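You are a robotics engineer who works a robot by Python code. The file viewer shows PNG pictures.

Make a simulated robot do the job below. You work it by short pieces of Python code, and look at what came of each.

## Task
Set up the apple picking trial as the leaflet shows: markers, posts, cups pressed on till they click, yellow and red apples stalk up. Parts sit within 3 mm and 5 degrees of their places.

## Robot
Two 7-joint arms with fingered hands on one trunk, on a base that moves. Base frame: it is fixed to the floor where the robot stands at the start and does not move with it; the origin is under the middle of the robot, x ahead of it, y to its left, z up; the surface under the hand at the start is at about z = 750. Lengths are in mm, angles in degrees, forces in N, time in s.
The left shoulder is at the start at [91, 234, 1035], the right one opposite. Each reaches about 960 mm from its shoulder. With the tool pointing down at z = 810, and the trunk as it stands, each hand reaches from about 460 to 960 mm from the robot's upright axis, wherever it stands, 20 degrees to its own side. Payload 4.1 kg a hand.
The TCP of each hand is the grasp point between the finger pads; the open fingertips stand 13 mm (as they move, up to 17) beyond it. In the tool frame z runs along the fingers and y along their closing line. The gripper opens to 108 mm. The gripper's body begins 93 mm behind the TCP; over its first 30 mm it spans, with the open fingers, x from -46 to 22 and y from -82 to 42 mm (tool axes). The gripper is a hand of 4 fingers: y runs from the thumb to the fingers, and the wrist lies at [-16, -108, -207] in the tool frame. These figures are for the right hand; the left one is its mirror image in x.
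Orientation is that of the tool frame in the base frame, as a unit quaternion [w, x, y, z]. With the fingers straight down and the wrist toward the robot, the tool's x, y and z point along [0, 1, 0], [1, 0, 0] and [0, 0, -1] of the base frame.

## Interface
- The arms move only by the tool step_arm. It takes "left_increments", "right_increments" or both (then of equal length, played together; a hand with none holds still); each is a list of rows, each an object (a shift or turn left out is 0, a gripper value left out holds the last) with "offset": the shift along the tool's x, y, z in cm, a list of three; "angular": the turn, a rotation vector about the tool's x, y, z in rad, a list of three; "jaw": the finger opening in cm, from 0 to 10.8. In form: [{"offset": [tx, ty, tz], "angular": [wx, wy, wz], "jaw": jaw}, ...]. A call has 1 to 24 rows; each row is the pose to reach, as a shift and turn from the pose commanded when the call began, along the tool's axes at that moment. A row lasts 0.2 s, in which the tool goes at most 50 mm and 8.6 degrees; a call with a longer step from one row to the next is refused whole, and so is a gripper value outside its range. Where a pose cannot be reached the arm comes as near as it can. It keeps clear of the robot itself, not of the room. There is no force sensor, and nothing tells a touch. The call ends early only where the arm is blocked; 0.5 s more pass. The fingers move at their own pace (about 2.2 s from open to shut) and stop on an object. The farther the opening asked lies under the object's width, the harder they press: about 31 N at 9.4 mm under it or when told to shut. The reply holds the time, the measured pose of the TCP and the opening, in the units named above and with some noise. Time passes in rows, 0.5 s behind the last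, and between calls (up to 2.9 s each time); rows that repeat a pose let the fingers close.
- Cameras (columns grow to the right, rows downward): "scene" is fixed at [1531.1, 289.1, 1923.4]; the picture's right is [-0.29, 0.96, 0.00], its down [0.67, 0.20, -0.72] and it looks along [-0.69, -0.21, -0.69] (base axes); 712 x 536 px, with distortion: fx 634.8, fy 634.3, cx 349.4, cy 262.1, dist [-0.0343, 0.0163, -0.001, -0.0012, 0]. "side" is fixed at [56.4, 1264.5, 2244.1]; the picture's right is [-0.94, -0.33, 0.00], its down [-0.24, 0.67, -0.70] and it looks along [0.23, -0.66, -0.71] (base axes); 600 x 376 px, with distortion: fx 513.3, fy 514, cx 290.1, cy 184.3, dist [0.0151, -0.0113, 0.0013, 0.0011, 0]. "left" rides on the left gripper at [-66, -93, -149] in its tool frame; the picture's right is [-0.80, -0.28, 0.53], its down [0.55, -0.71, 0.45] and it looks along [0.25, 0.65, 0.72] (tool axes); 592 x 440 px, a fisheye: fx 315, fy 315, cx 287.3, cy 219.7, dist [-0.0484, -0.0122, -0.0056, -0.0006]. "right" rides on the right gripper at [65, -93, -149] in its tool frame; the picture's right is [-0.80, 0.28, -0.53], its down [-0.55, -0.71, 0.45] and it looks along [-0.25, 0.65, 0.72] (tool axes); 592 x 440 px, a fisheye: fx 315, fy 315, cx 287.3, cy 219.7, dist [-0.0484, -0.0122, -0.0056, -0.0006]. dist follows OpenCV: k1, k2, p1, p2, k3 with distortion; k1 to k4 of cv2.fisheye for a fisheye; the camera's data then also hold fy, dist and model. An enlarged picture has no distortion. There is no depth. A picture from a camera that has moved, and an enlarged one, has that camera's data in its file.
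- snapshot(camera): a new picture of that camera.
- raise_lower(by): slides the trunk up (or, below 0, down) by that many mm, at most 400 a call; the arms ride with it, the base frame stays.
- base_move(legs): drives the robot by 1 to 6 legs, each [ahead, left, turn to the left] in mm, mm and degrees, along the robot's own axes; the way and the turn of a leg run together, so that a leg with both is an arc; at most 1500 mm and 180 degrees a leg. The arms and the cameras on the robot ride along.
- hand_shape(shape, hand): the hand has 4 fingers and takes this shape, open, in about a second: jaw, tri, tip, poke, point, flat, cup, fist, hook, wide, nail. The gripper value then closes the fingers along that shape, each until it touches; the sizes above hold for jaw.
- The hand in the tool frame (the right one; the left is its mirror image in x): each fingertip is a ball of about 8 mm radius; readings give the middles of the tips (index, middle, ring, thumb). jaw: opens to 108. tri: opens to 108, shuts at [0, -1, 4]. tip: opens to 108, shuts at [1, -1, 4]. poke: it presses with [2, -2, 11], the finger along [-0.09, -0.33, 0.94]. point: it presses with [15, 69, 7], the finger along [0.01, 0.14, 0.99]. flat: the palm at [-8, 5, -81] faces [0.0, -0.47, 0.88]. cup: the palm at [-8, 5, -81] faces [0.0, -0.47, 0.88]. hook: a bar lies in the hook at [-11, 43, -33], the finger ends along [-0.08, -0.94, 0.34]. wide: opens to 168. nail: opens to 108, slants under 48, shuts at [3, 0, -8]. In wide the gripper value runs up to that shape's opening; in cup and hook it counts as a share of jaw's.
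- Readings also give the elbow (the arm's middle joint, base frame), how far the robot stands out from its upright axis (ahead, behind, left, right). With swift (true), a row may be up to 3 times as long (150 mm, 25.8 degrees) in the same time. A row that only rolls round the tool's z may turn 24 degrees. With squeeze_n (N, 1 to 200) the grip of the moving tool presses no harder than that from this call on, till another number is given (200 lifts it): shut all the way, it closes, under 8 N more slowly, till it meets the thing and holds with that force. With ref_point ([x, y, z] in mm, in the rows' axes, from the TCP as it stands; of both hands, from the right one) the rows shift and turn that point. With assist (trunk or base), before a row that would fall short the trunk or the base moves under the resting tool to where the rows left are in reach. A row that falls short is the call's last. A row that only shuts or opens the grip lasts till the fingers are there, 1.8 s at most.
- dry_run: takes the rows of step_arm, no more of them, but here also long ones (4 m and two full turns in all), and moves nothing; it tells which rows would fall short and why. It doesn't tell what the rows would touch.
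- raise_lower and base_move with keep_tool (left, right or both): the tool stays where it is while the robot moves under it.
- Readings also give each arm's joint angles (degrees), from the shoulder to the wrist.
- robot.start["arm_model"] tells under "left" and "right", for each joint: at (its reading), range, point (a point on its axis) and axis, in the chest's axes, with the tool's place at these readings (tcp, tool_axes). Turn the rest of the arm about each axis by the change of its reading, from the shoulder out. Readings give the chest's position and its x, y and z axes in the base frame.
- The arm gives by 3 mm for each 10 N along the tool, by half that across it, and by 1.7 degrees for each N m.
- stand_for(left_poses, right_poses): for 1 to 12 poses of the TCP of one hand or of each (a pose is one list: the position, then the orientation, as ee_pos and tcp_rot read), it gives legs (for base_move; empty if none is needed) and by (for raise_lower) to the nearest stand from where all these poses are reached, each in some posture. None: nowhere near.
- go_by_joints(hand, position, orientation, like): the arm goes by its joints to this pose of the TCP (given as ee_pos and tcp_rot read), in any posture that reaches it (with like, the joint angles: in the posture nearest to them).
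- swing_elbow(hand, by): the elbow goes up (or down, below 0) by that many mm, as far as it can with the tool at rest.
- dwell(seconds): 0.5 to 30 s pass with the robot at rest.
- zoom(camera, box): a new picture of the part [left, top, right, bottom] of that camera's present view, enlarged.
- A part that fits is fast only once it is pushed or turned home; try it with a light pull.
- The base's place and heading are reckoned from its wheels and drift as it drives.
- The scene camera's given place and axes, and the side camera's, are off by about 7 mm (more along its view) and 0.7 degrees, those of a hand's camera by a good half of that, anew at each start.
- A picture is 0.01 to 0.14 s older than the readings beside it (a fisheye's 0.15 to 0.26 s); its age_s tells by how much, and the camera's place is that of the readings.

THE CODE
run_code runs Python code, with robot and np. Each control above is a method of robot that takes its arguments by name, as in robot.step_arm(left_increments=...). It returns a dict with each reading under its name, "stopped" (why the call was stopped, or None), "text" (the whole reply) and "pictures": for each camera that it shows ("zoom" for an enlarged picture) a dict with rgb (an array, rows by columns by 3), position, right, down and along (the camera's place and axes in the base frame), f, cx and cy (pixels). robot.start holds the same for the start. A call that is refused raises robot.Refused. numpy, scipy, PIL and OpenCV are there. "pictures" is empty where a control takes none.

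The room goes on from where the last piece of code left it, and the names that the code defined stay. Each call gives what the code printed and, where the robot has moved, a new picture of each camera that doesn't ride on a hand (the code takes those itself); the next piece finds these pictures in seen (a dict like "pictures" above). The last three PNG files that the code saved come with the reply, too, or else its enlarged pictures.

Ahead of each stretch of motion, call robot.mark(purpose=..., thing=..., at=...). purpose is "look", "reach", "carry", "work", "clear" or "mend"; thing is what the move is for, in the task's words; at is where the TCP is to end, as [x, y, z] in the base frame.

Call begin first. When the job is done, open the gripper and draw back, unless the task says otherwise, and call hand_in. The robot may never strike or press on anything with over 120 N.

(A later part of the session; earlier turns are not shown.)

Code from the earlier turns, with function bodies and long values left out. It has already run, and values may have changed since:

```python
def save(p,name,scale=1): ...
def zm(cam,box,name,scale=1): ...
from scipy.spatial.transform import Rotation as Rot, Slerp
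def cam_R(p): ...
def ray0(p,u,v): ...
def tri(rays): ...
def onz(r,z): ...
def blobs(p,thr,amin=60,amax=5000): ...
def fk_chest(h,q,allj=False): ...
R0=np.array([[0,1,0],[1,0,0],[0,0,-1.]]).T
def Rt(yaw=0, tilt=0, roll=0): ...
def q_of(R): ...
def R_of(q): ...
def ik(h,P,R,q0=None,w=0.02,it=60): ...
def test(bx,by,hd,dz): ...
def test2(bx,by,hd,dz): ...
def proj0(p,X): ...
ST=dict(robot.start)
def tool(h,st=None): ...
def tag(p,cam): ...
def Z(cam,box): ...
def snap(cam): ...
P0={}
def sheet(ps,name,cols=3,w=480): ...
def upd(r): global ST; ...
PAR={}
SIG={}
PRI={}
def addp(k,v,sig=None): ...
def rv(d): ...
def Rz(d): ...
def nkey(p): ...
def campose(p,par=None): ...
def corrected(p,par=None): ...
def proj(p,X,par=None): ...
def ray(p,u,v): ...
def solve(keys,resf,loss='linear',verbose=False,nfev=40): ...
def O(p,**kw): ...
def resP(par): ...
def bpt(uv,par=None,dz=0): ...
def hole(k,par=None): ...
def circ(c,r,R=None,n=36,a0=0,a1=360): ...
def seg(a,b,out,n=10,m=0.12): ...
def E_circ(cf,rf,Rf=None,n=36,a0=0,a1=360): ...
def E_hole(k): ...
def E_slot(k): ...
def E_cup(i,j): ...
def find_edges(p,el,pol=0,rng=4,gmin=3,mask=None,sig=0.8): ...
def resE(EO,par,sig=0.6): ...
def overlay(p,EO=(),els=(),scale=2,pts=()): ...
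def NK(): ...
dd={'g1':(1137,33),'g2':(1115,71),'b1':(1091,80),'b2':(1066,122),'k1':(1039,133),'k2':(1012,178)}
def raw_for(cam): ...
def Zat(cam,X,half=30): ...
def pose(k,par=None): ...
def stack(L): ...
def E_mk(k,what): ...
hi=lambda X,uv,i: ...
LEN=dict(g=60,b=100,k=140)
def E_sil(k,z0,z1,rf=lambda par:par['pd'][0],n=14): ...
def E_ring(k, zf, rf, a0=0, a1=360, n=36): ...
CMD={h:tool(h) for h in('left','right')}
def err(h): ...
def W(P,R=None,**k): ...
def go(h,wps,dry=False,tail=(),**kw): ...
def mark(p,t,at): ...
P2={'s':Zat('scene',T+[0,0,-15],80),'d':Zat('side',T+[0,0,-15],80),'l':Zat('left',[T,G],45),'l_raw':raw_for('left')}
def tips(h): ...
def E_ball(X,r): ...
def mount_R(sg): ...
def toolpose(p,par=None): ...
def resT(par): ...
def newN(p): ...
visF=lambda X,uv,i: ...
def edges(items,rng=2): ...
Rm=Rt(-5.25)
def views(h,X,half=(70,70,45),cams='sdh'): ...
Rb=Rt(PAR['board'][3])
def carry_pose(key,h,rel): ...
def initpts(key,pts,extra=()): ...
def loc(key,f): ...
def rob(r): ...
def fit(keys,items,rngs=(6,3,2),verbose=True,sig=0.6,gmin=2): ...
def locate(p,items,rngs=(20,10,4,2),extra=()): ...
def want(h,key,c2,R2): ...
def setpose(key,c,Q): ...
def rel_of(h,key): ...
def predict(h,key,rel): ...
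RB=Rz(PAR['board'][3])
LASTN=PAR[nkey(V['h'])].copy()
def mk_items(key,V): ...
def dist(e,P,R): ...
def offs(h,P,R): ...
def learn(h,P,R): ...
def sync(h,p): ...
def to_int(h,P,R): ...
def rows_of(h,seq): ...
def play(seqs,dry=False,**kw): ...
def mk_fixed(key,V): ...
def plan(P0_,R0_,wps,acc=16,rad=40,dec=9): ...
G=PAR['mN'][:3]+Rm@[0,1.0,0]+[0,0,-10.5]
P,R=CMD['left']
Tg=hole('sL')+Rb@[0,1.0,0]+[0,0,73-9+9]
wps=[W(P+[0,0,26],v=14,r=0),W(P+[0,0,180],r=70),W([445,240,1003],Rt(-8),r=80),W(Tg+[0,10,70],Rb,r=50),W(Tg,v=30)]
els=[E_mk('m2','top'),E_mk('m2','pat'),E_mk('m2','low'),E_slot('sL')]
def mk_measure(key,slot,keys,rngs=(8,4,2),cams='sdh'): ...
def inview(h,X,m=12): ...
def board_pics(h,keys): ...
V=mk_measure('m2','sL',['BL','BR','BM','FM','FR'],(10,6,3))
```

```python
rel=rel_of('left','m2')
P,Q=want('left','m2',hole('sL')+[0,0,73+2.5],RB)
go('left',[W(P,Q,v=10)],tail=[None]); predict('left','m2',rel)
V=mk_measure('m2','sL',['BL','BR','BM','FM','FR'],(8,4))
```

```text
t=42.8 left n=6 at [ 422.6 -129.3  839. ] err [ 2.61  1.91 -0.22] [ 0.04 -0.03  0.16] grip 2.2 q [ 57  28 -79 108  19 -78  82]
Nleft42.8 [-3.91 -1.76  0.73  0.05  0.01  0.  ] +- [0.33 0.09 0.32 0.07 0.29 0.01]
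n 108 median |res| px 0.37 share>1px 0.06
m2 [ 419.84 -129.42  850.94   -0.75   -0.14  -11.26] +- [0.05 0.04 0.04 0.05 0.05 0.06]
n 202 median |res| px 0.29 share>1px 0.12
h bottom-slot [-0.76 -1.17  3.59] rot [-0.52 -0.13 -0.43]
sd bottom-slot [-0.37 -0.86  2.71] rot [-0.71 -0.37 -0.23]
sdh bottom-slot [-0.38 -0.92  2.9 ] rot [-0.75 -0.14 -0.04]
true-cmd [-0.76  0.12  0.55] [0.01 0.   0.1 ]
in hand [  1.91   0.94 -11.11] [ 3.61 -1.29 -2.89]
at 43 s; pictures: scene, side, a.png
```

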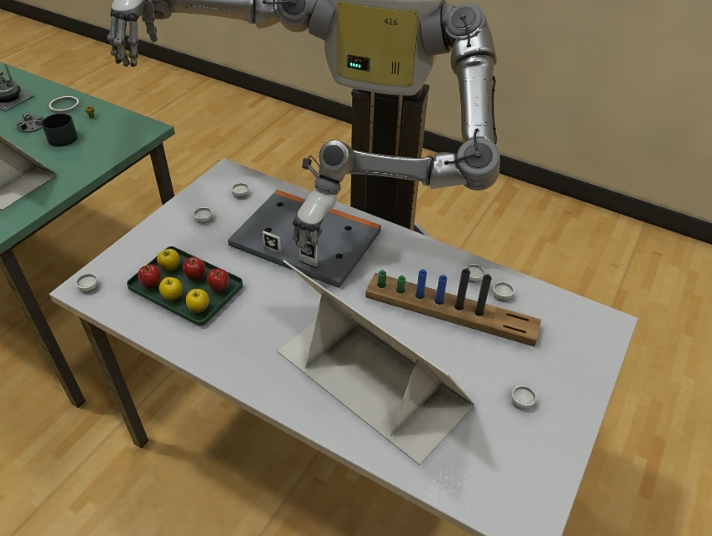

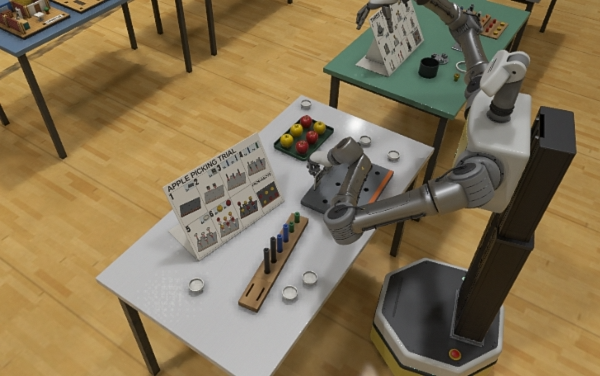

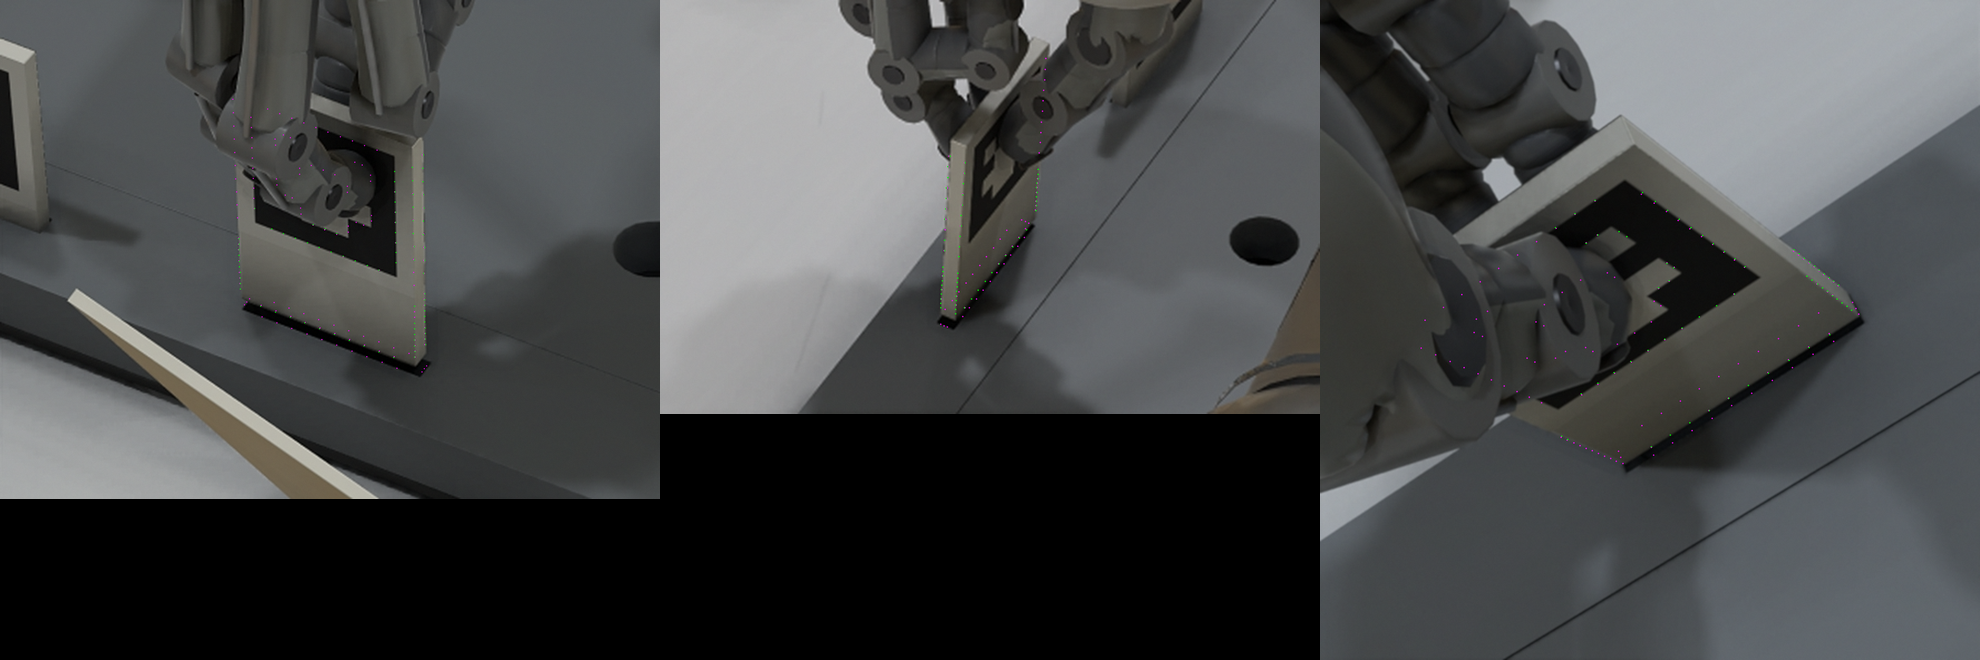

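```python
def insert_seq(h,key,c0,R2,zs,fr=(0.7,1.0)):
    # part origin goes to c0+(0,0,z) for z in zs; sideways error is taken out in the first rows
    c,R=pose(key); P,Q=CMD[h]; P2,Q2=want(h,key,c0,R2); w=Rot.from_matrix(Q2@Q.T).as_rotvec(); seq=[]
    for i,z in enumerate(zs):
        f=fr[i] if i<len(fr) else 1.0; X=P+(P2-P)*f; X[2]=P2[2]+z; seq.append((X,Rot.from_rotvec(w*f).as_matrix()@Q,None))
    return seq
rel=rel_of('left','m2')
play({'left':insert_seq('left','m2',hole('sL')+[0,0,73],RB,[2.2,1.2,0,-1.7,-4])}); predict('left','m2',rel)
def fixed_check(key,slot):
    V={'s':Zat('scene',hole(slot)+[0,0,30],45),'d':Zat('side',hole(slot)+[0,0,30],45)}
    EO=fit([key],mk_fixed(key,V),(12,6,3,2)); c,R=pose(key); print('bottom-slot',RB.T@(c-R[:,2]*PAR['mkd'][4]-hole(slot)))
    sheet([overlay(V[k],EO) for k in V],'a.png',2,700)
fixed_check('m2','sL')
```

```text
t=44.3 left n=5 at [ 422.6 -128.7  831.2] err [ 2.67  2.37 -1.65] [-0.02 -0.5   0.05] grip 2.2 q [ 57  27 -80 107  18 -78  82]
m2 [ 420.71 -129.47  843.03    0.09    0.03  -11.13] +- [0.1  0.05 0.08 0.11 0.14 0.16]
n 82 median |res| px 0.36 share>1px 0.12
bottom-slot [ 0.07  0.21 -5.02]
at 44 s; pictures: scene, side, a.png
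```

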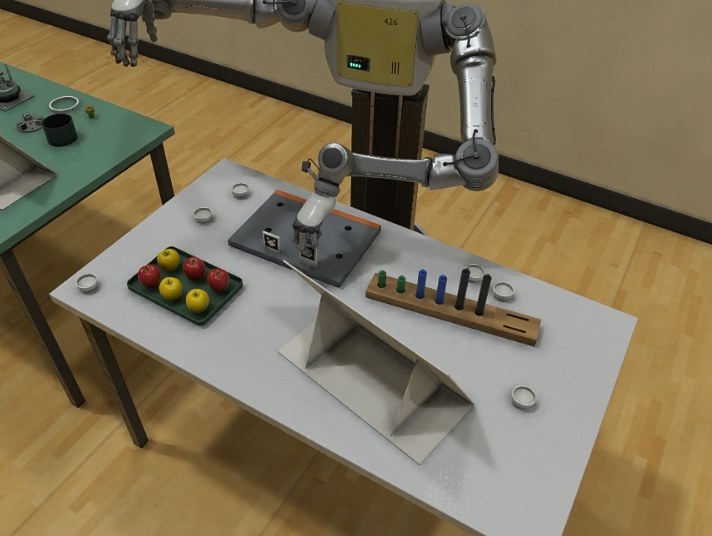

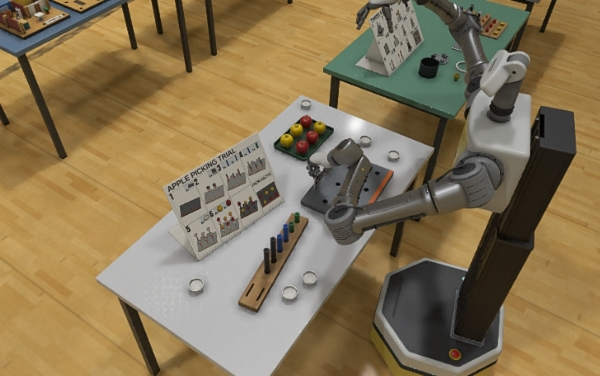

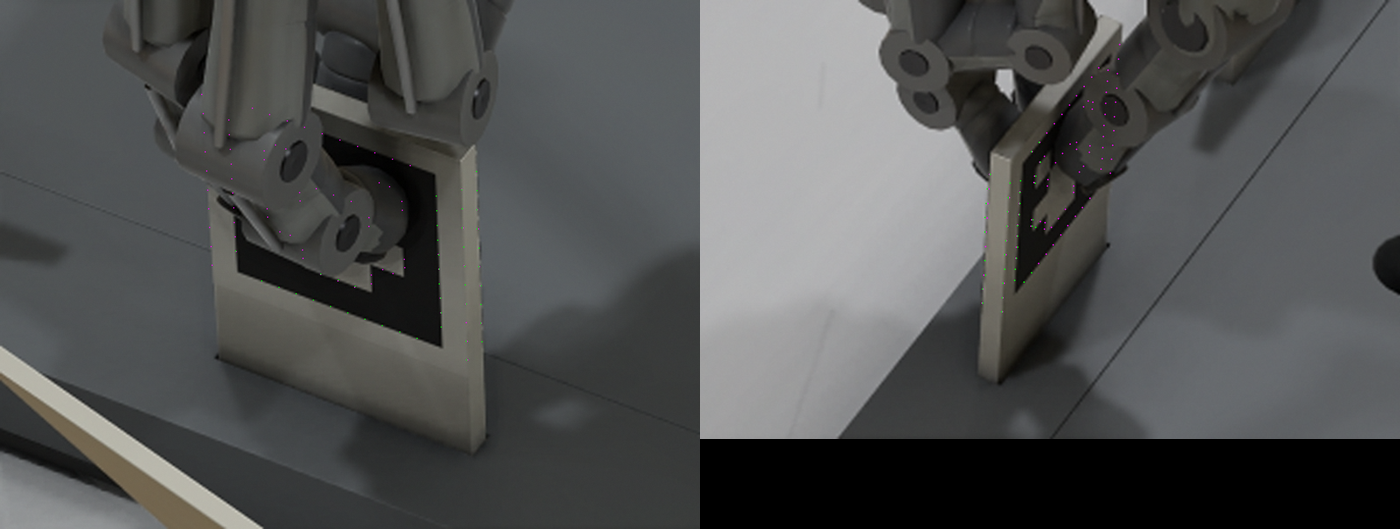

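```python
def hand_sph(h,g):
    a=g/2; L=[(-9.5,a+7,4,8),(-10,a+18,-12,10),(-12,a*.5+36,-38,11),(-13,a*.25+33,-64,10),(-14,30,-90,12),(10,a+7,4,8),(10,a+24-a*.15,-8,10),(12,a*.45+46,-35,11),(12,a*.2+42,-64,10),(12,35,-92,12),
       (27,-6,-66,9),(30,8,-50,10),(34,36,-48,11),(36,30,-70,10),(36,25,-92,12),(0,-a-8,3,9),(0,-a*.8-19,-16,10),(0,-a*.4-36,-50,14),(0,-45,-90,22),(12,5,-110,36),(14,-35,-135,38),(16,-75,-175,45),(16,-108,-207,58),(-66,-93,-149,25)]
    L=np.array(L,float)
    if h=='right': L[:,0]*=-1
    return L
OBS={}   # name -> list of (x,y,radius,top)
for n in dd: OBS[n]=[(*PAR[n][:2],10,PAR[n][2]+8)]
for k in('sL','sR'): OBS[k]=[(*(hole(k)+RB@[0,v,0])[:2],4,832) for v in np.linspace(-22,22,7)]
for i in range(1,7): OBS['c%d'%i]=[(*PAR['c%d'%i],26,774)]
LA=np.array([655,-95,1004.]); LB=np.array([850,315,1004.]); LC=np.array([570,-50,750.]); LD=np.array([760,355,750.])
OBS['leaf']=[(*((LA*(1-s)+LB*s)*t+(LC*(1-s)+LD*s)*(1-t))[:2],12,750+254*t) for s in np.linspace(0,1,24) for t in np.linspace(0,1,8)]
def clear(h,seq,g=30,held=(),skip=(),show=4):
    S_=np.vstack([hand_sph(h,g)]+([np.array(held,float)] if len(held) else [])); best={}
    pts=[(CMD[h][0],CMD[h][1])]+[(s[0],s[1]) for s in seq]
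    for (Pa,Ra),(Pb,Rb_) in zip(pts[:-1],pts[1:]):
        for t in(.25,.5,.75,1):
            X=(S_[:,:3]@Ra.T+Pa)*(1-t)+(S_[:,:3]@Rb_.T+Pb)*t
            for n,L in OBS.items():
                if n in skip: continue
                L=np.array(L); dr=np.maximum(np.hypot(X[:,None,0]-L[:,0],X[:,None,1]-L[:,1])-L[:,2],0); dz=np.maximum(X[:,None,2]-L[:,3],0); d=np.hypot(dr,dz)-S_[:,3:4]
                if d.min()<best.get(n,(1e9,))[0]: best[n]=(round(float(d.min()),1),int(np.unravel_index(d.argmin(),d.shape)[0]))
    out=sorted(best.items(),key=lambda kv:kv[1][0])[:show]; print(len(seq),'rows, clearance',out); return out[0][1][0]
for nm,uv in dict(lb=(282,262)).items(): pass
print('leaflet',tri([ray(raw_for('scene'),283,261),ray(raw_for('side'),260,132)]),onz(ray(P0['l_raw'],460,324),750),onz(ray(P2['l_raw'],307,140),750))
P,Q=CMD['left']
go('left',[W(P+[0,0,-11.5],Q,v=6)])
P,Q=CMD['left']; Rr_=Rt(-5.3)
G=PAR['k2'][:3]+Rr_@[0,-0.8,0]+[0,0,-21]
seq=[(P,Q,2.4)]+plan(P,Q,[W(P+[0,0,70],v=30,r=40,jaw=2.4),W([440,170,955],Rt(-7),r=80,jaw=4.0),W(G+[0,0,95],Rr_,r=35,jaw=4.0),W(G+[0,0,50],v=30)])
assert clear('left',seq,40,skip=['sL'])>8
mark('reach','black post',G)
play({'left':seq})
fixed_check('m2','sL')
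def cup_items(h,ids):
    out=[]
    for i in ids:
        X=np.r_[PAR['c%d'%i],773]
        if inview(h,X,20): p=Zat(h,X,45); out+=[(p,E_cup(i,0),-1),(p,E_cup(i,1),1)]
    return out
def post_items(p,n,z1=None,ring=True):
    return [(p,E_sil(n,-3,z1 or -(LEN[n[0]]-26)),0)]+([(p,E_ring(n,lambda par:0,lambda par:par['pd'][0],-130,130),0)] if ring else [])
ph=Zat('left',[PAR['k2'][:3],PAR['k2'][:3]-[0,0,110],PAR['k1'][:3],PAR['k1'][:3]-[0,0,110]],25); PAR[nkey(ph)]=LASTN.copy()
save(overlay(ph,els=[it[1] for n in ['k1','k2'] for it in post_items(ph,n)]),'b.png'); save(raw_for('left'),'c.png',1.3)
```

```text
leaflet (array([ 648.85, -102.57, 1008.88]), [3.540977851247408, 3.5409778512474888]) [523.1  -29.74 750.  ] [717.97 343.33 750.  ]
t=45.4 left n=3 at [ 423.  -129.5  818.8] err [ 3.07  1.57 -2.55] [-0.02 -0.5   0.05] grip 2.2 q [ 56  27 -80 105  17 -77  82]
18 rows, clearance [('k2', (16.7, 0)), ('k1', (34.0, 0)), ('sR', (68.1, 0)), ('b1', (74.4, 5))]
t=50.5 left n=18 at [462.7 320.8 924.5] err [ 2.4   1.81 -1.27] [-0.22  0.42  0.36] grip 39.3 q [ 46  80 -61 112  51 -48  53]
m2 [ 419.45 -128.75  838.29   -0.15    0.03  -13.88] +- [0.32 0.1  0.42 0.17 0.21 0.77]
n 53 median |res| px 0.41 share>1px 0.15
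bottom-slot [-1.25  0.36 -9.75]
at 50 s; pictures: scene, side, a.png, b.png, c.png
```

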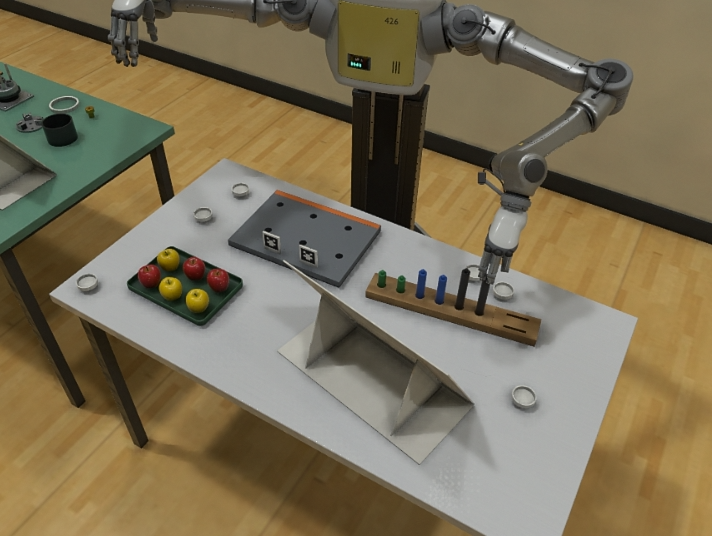

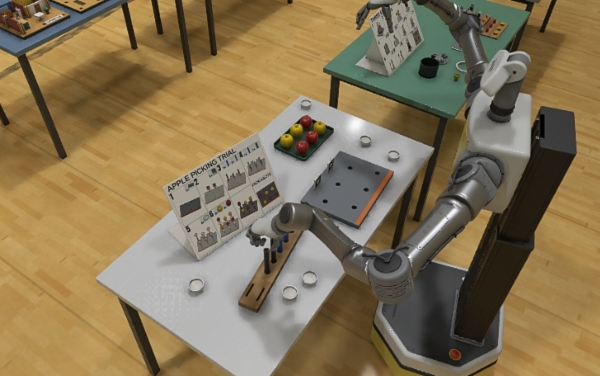

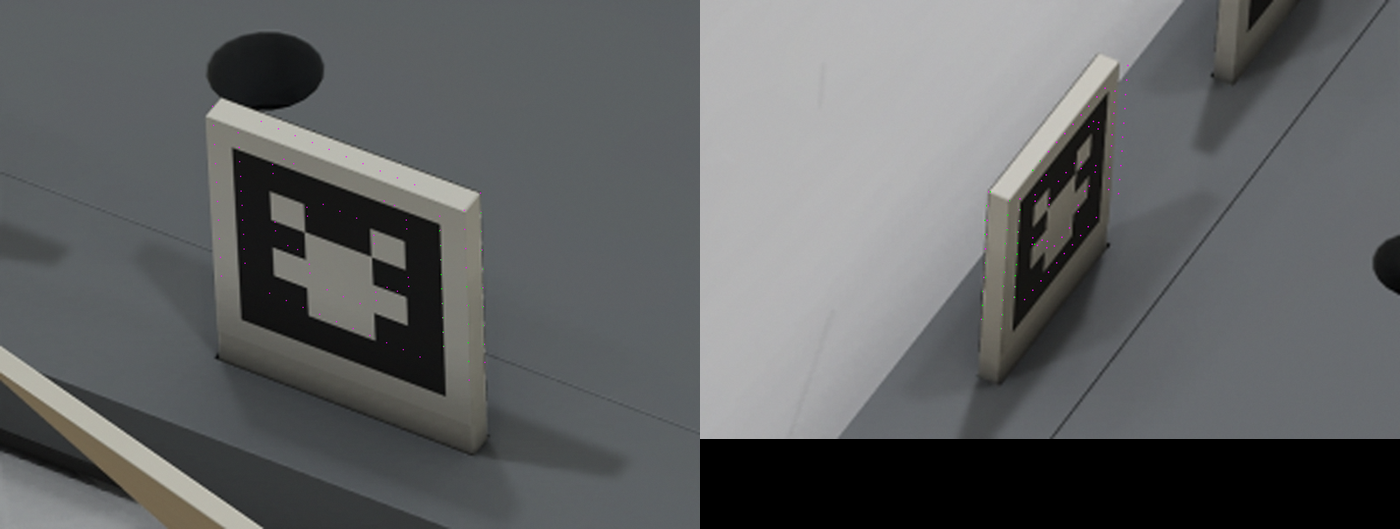

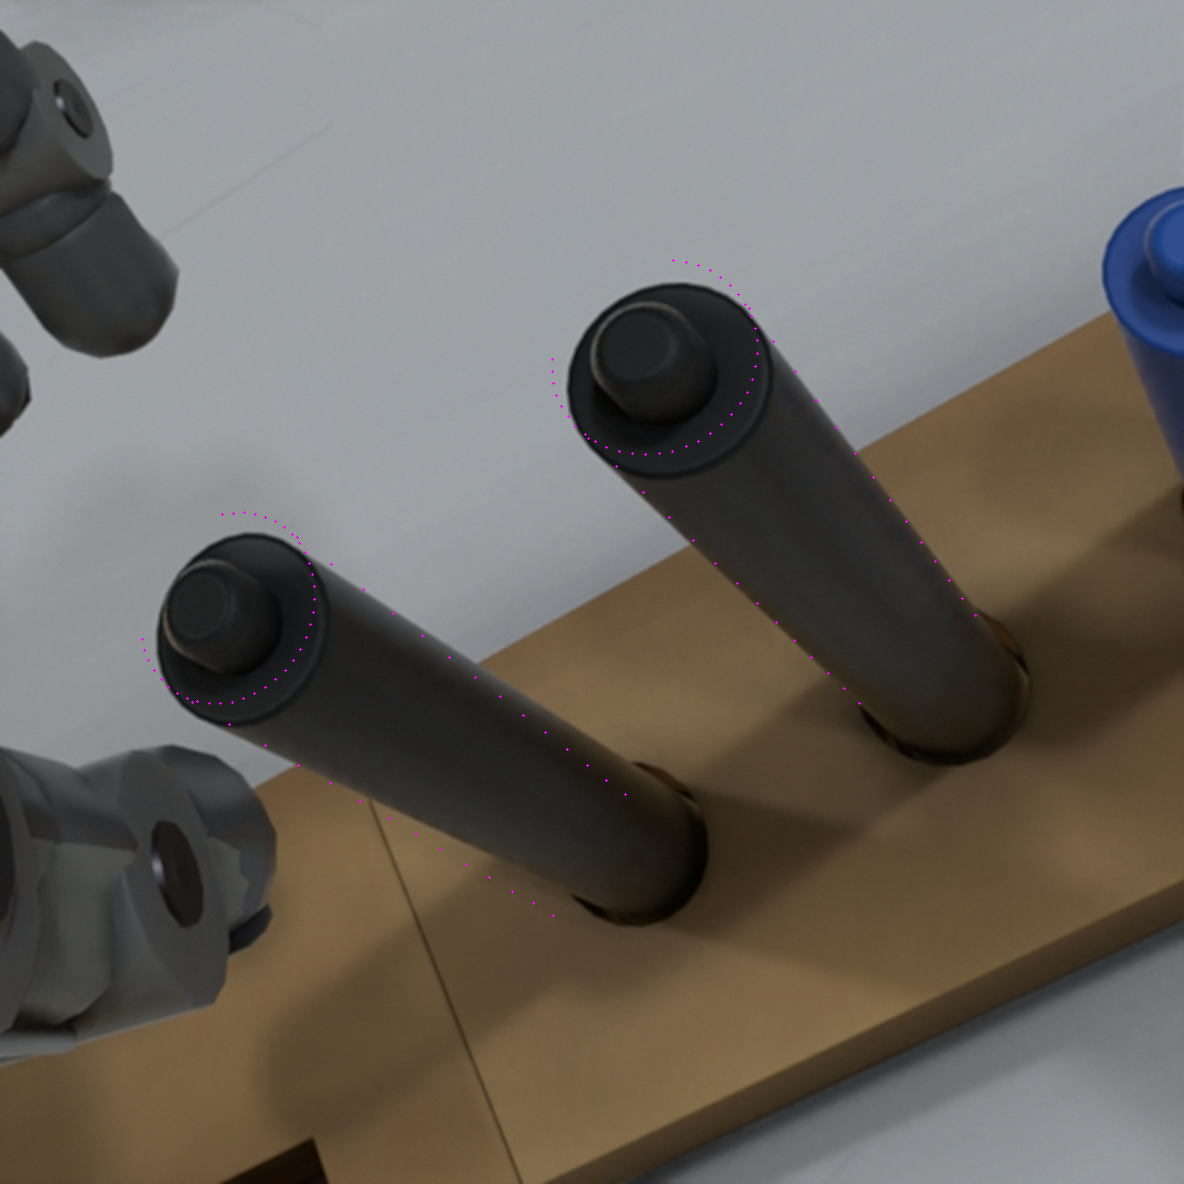

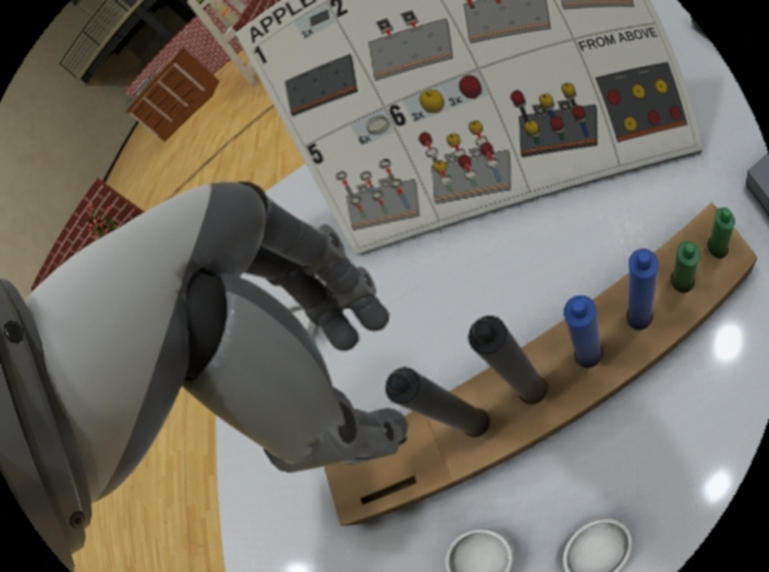

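```python
setpose('m2',hole('sL')+[0,0,56.7],RB)
V={'s':Zat('scene',hole('sL')+[0,0,30],45),'d':Zat('side',hole('sL')+[0,0,30],45)}
EO=fit(['m2'],[(V[k],E_mk('m2',w),p) for k in V for w,p in [('pat',1),('top',0),('side',0)]],(6,4,2)); print(PAR['m2'][:3]-hole('sL'))
LA=np.array([649,-103,1009.]); LB=np.array([844,270,1009.]); LC=np.array([523,-30,750.]); LD=np.array([718,343,750.])
OBS['leaf']=[(*((LA*(1-s)+LB*s)*t+(LC*(1-s)+LD*s)*(1-t))[:2],10,750+259*t) for s in np.linspace(0,1,30) for t in np.linspace(0,1,12)]
for i,n in enumerate(dd):
    PAR[n]=np.array([438.4+4.56*i,69.95+49.79*i,816.2+40*(i//2),0,0]); PRI[n]=PAR[n].copy(); SIG[n]=np.array([50,50,50,3,3.])
def rack_locate(names,cups=(4,5)):
    its=[]
    for n in names:
        c=PAR[n][:3]
        if inview('left',c): p=Zat('left',[c,np.r_[c[:2],780]],24); its+=post_items(p,n)
    its+=cup_items('left',cups); p=its[0][0]; newN(p); PAR[nkey(p)]=LASTN.copy()
    EO=locate(p,its,(24,12,6,3)); LASTN[:]=PAR[nkey(p)]; sync('left',p)
    ps=[]; [ps.append(it[0]) for it in its if not any(it[0] is q for q in ps)]
    sheet([overlay(q,EO) for q in ps],'b.png',len(ps),min(480,1900//len(ps)))
rack_locate(['k2','k1','b2','b1'])
```

```text
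m2 [ 420.52 -129.18  831.74   -0.05    0.07  -11.19] +- [0.02 0.04 0.03 0.07 0.05 0.05]
n 241 median |res| px 0.31 share>1px 0.11
[-0.05  0.36 56.69]
Traceback (most recent call last):
  File "code26", line 7, in fit
    s,SD=solve(keys,lambda par:rob(resE(EO,par,sg)),verbose=verbose and rng==rngs[-1],nfev=30)
         ~~~~~^^^^^^^^^^^^^^^^^^^^^^^^^^^^^^^^^^^^^^^^^^^^^^^^^^^^^^^^^^^^^^^^^^^^^^^^^^^^^^^^
  File "code15", line 38, in solve
    s=least_squares(lambda d:f(x0+d),np.zeros_like(x0),loss=loss,max_nfev=nfev,diff_step=None,x_scale='jac')
  File "code15", line 38, in <lambda>
    s=least_squares(lambda d:f(x0+d),np.zeros_like(x0),loss=loss,max_nfev=nfev,diff_step=None,x_scale='jac')
                             ~^^^^^^
  File "code15", line 37, in f
    par=unp(x); return np.concatenate([resf(par)]+[(par[k]-PRI[k])/SIG[k] for k in keys if k in SIG])
                                                           ~~~^^^
KeyError: 'Nleft50.5'
at 50 s; pictures: 217_zoom.png, 218_zoom.png, 219_zoom.png
```

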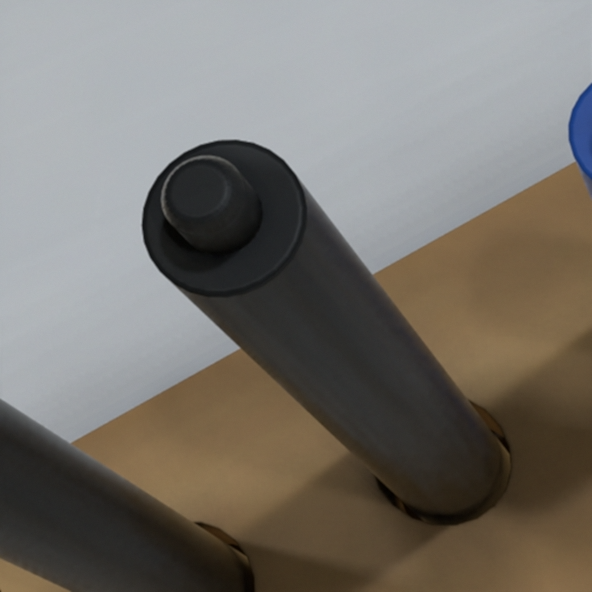

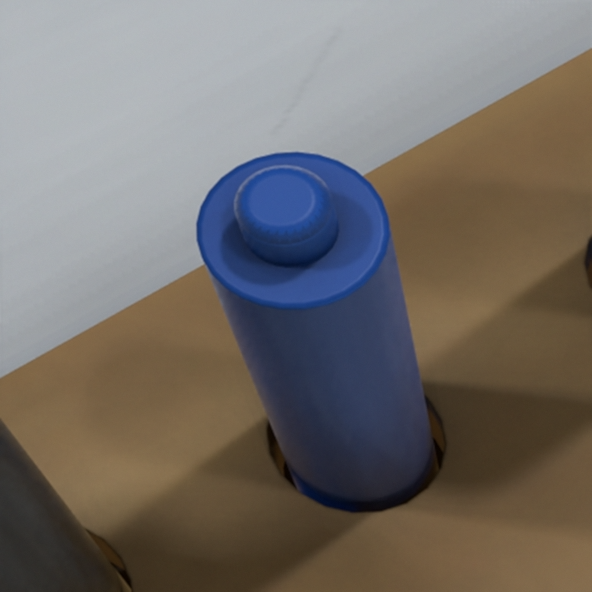

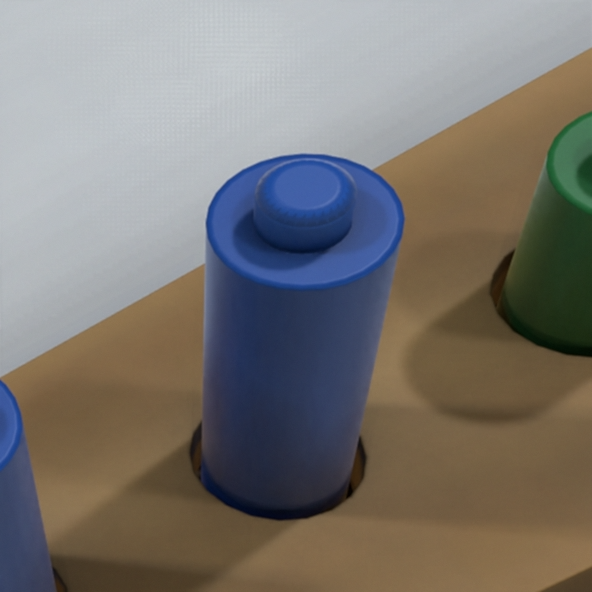

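```python
def newN(p):
    k=nkey(p)
    if k not in PAR: PAR[k]=np.zeros(6)
    if k not in PRI: PRI[k]=np.zeros(6); SIG[k]=np.array([.4,.4,.4,.07,.07,.07])
def post_items(p,n,z1=None,ring=True):
    a=(-130,130) if p['cam'] in('scene','side') else (70,290)
    return [(p,E_sil(n,-3,z1 or -(LEN[n[0]]-26)),0)]+([(p,E_ring(n,lambda par:0,lambda par:par['pd'][0],*a),0)] if ring else [])
rack_locate(['k2','k1','b2','b1'])
```

```text
Nleft50.5 [-1.77 -1.85  1.77 -0.02 -0.07  0.03] +- [0.04 0.03 0.05 0.02 0.03 0.02]
n 254 median |res| px 0.32 share>1px 0.05
true-cmd [ 1.09  0.26 -0.45] [-0.17  0.12  0.24]
at 50 s; pictures: b.png
```

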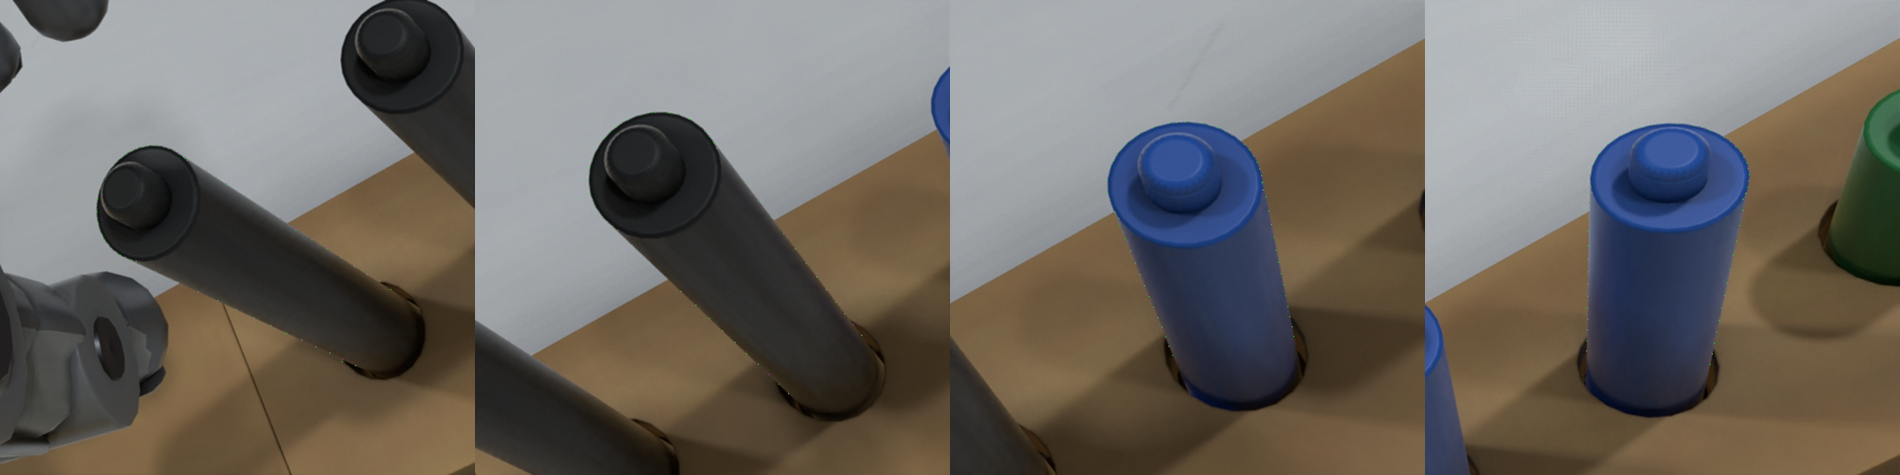

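```python
G=PAR['k2'][:3]+Rr_@[0,-0.8,0]+[0,0,-21]
go('left',[W(G+[0,0,28],Rr_,v=16,r=8),W(G,v=14)],tail=[0],squeeze_n=18); print(ST['left_fingertips'])
V=views('left',[G+[0,0,25],G-[0,0,95]],(35,35,30))
els=[it[1] for it in post_items(V['s'],'k2')]; PAR[nkey(V['h'])]=LASTN.copy()
sheet([overlay(V[k],els=els) for k in 'sdh'],'a.png',3,660)
```

```text
t=53.4 left n=6 at [462.1 321.5 874.2] err [ 1.7   2.53 -1.  ] [-0.23  0.25  0.19] grip 12.6 q [ 42  76 -62 109  45 -45  54]
[[-8.9, 14.2, 4.0], [10.6, 12.4, 4.3], [27.3, -7.4, -61.3], [0.2, -15.1, 3.2]]
at 53 s; pictures: scene, side, a.png
```

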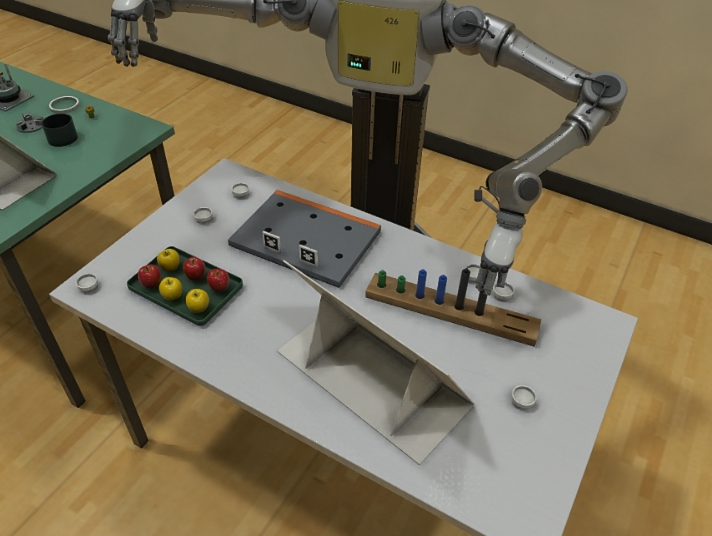

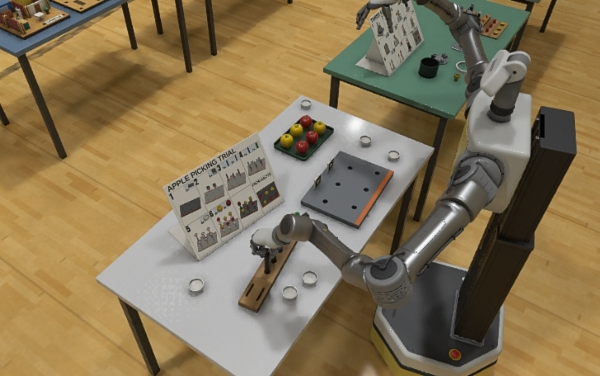

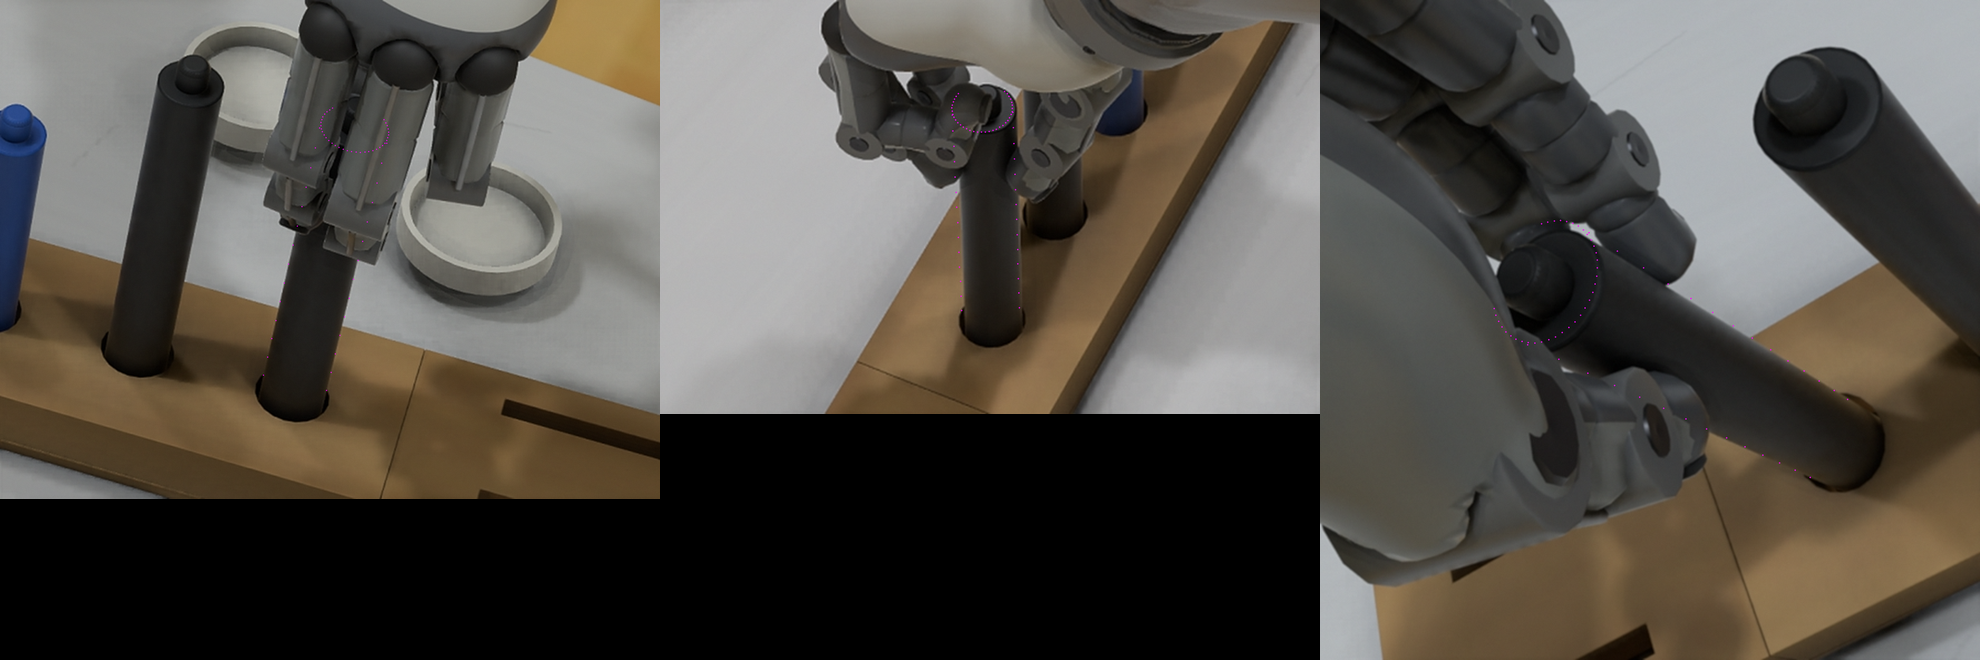

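```python
def post_held(L,d): return [(0,0,z,10) for z in np.linspace(-d,L-d-10,10)]
def carry_post(n,k,yaw,via,d,hov=10,dry=True):
    P,Q=CMD['left']; L=LEN[n[0]]; Rp=Rt(yaw); Tg=hole(k)+[0,0,L-d+hov]
    wps=[W(P+[0,0,26],v=14,r=0)]+via+[W(Tg+[0,0,45],Rp,r=35),W(Tg,v=25)]
    seq=plan(P,Q,wps); c=clear('left',seq,14,post_held(L,d),skip=[n]); 
    if dry: play({'left':seq},dry=True)
    return seq,Tg
seq,Tg=carry_post('k2','BR',-18,[W(G+[0,0,70],r=35),W([385,265,955],Rt(-8),r=60),W([350,-60,960],Rt(-13),r=80)],21)
mark('carry','black post',Tg-[0,0,28])
play({'left':seq}); print(ST['left_fingertips']); del OBS['k2']
predict('left','k2',(np.array([0,0.8,-21.]),R0.T))
def post_views(n,k,cams='sdh'):
    c,R=pose(n); X=[hole(k),c-R[:,2]*35]
    V=views('left',X,(24,24,24),cams); PAR[nkey(V['h'])]=LASTN.copy(); return V
V=post_views('k2','BR')
def E_bot(n): return E_ring(n,lambda par:-par['L'+n[0]][0],lambda par:par['pd'][0],-75,75,20)
for c_,l in LEN.items(): addp('L'+c_,[l],[3])
sheet([overlay(V[k],els=[E_sil('k2',-3,-140),E_bot('k2'),E_hole('BR')]) for k in 'sdh'],'a.png',3,660)
```

```text
22 rows, clearance [('k1', (18.3, 29)), ('b2', (49.2, 32)), ('b1', (52.3, 32)), ('sR', (54.0, 33))]
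22 rows; ['every row is in reach']
t=58.3 left n=22 at [ 327.1 -277.1  902.5] err [ 2.4   1.64 -1.54] [-0.02  0.41  0.18] grip 10.8 q [ 69  10 -80 108  31 -92  91]
[[-8.9, 14.2, 4.0], [9.2, 10.9, 3.6], [26.7, -4.5, -70.8], [0.1, -13.6, 3.6]]
at 58 s; pictures: scene, side, a.png
```

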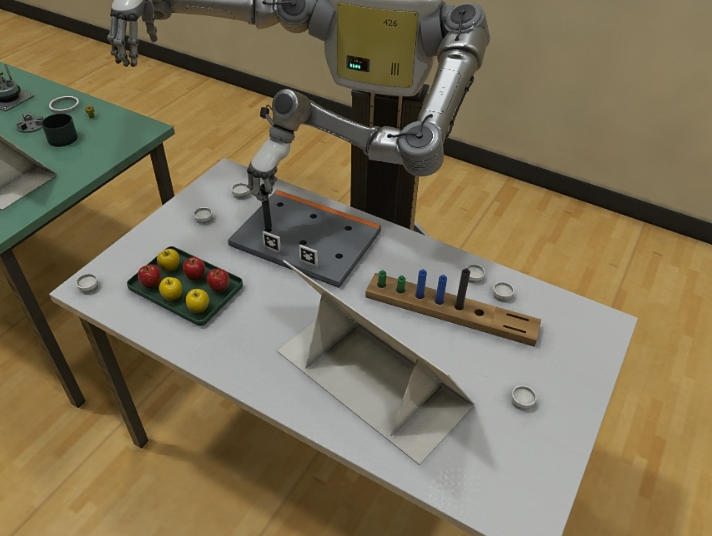

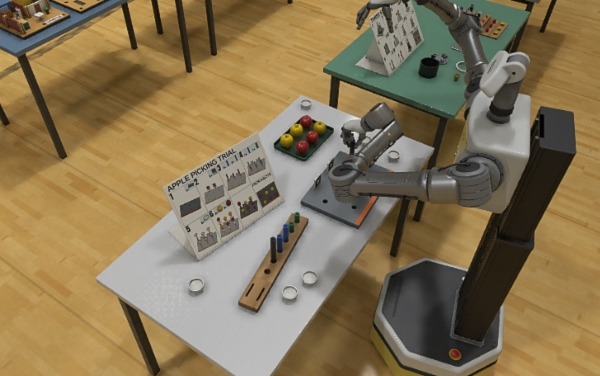

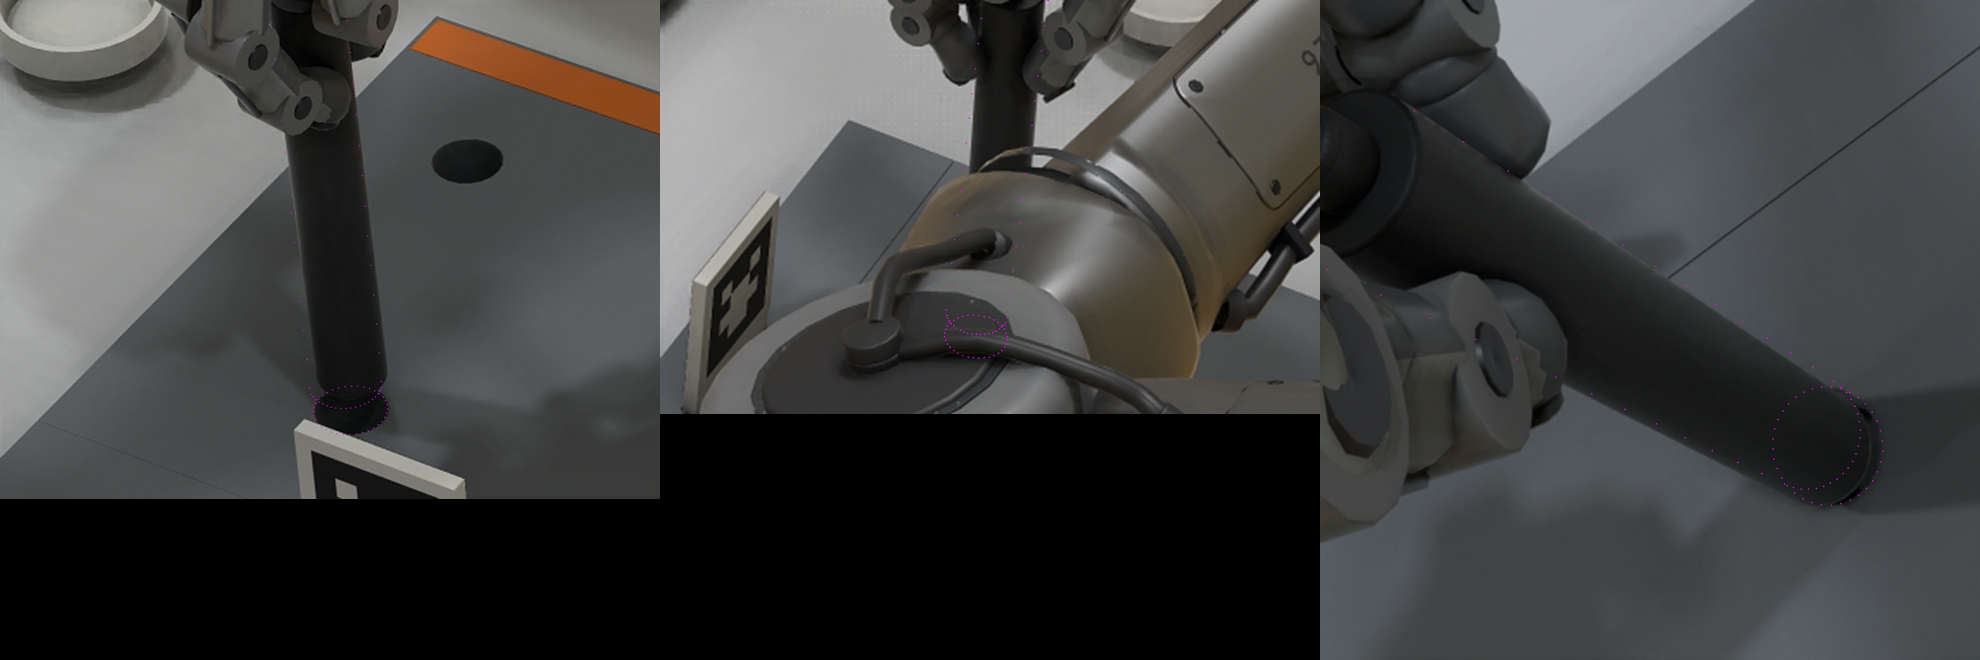

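```python
FREE={'BR','BM','BL','FR','FM','FL'}
def bright(a,g=0.55): return (255*(a/255.)**g).astype(np.uint8)
def board_locate(h,target=None,marks=('m1','m2'),show=True):
    its=board_pics(h,[k for k in FREE if k!=target])
    for m in marks:
        c=PAR[m][:3]-[0,0,25]
        if inview(h,c,20):
            P,Q=CMD[h]; l=Q.T@(c-P)*[1 if h=='left' else -1,1,1]
            p=Zat(h,c,38); its.append((p,E_mk(m,'pat'),1))
    p=its[0][0]; newN(p); PAR[nkey(p)]=LASTN.copy() if h=='left' else LASTR.copy()
    EO=locate(p,its,(30,14,6,3))
    (LASTN if h=='left' else LASTR)[:]=PAR[nkey(p)]; sync(h,p)
    print('edges per feature',[len(m['idx']) for m in EO])
    if show: sheet([bright(overlay(it[0],EO)) for it in its],'b.png',len(its),min(400,1900//len(its)))
LASTR=PAR['Nright32.2'].copy()
board_locate('left','BR')
rel=(np.array([0,0.8,-21.]),R0.T); predict('left','k2',rel)
def pitems(n,V,dmax=None,bot=True):
    L=PAR['L'+n[0]][0]; zb=PAR['board'][2]; up=lambda X,uv,i:X[2]>zb+1.5; its=[]
    lz=lambda X: (pose(n)[1].T@(X-pose(n)[0]))[2]; d=-rel_of('left',n)[0][2]
    if 's' in V: its+=[(V['s'],E_sil(n,-d-24,-L+2,n=24),0,up)]+([(V['s'],E_bot(n),0,up)] if bot else [])
    if 'd' in V:
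        its+=[(V['d'],E_sil(n,-d-16,-L+2 if dmax is None else -dmax,n=24),0,up)]+([(V['d'],E_bot(n),0,up)] if dmax is None and bot else [])
    if 'h' in V:
        its+=[(V['h'],E_sil(n,-d-22,-L+2,n=24),0,up),(V['h'],E_ring(n,lambda par:0,lambda par:par['pd'][0],-40,70,14),0)]+([(V['h'],E_bot(n),0,up)] if bot else [])
    return its
def report(n,k):
    c,R=pose(n); b=c-R[:,2]*PAR['L'+n[0]][0]-hole(k); r=rel_of('left',n); print('bottom-hole',b,'tilt',PAR[n][3:5],'in hand',r[0],r[1][:,2]); return b
V['h']=Zat('left',[hole('BR'),PAR['k2'][:3]],26)
EO=fit(['k2'],pitems('k2',V,62,False),(14,8,4),gmin=1)
EO=fit(['k2','Lk'],pitems('k2',V,62),(10,6,3),gmin=0.8); report('k2','BR')
sheet([bright(overlay(V[k],EO,[E_hole('BR')])) for k in 'sh'],'a.png',2,1000)
```

```text
Nleft58.3 [-2.55 -2.5   1.02  0.09 -0.34 -0.13] +- [0.14 0.05 0.1  0.03 0.06 0.01]
n 174 median |res| px 0.51 share>1px 0.29
true-cmd [-0.33  0.33 -1.09] [0.08 0.11 0.12]
edges per feature [36, 36, 36, 4, 62]
k2 [ 326.53 -279.28  923.95    0.16    2.16] +- [0.25 0.14 0.39 0.12 0.28]
n 152 median |res| px 0.48 share>1px 0.32
k2 [ 326.85 -278.71  923.69   -0.27    2.55] +- [0.08 0.08 0.15 0.05 0.06]
Lk [139.03] +- [0.16]
n 188 median |res| px 0.57 share>1px 0.28
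bottom-hole [-4.05 -0.63  9.75] tilt [-0.27  2.55] in hand [  0.49   2.4  -20.74] [ 0.02  0.04 -1.  ]
at 58 s; pictures: b.png, a.png
```

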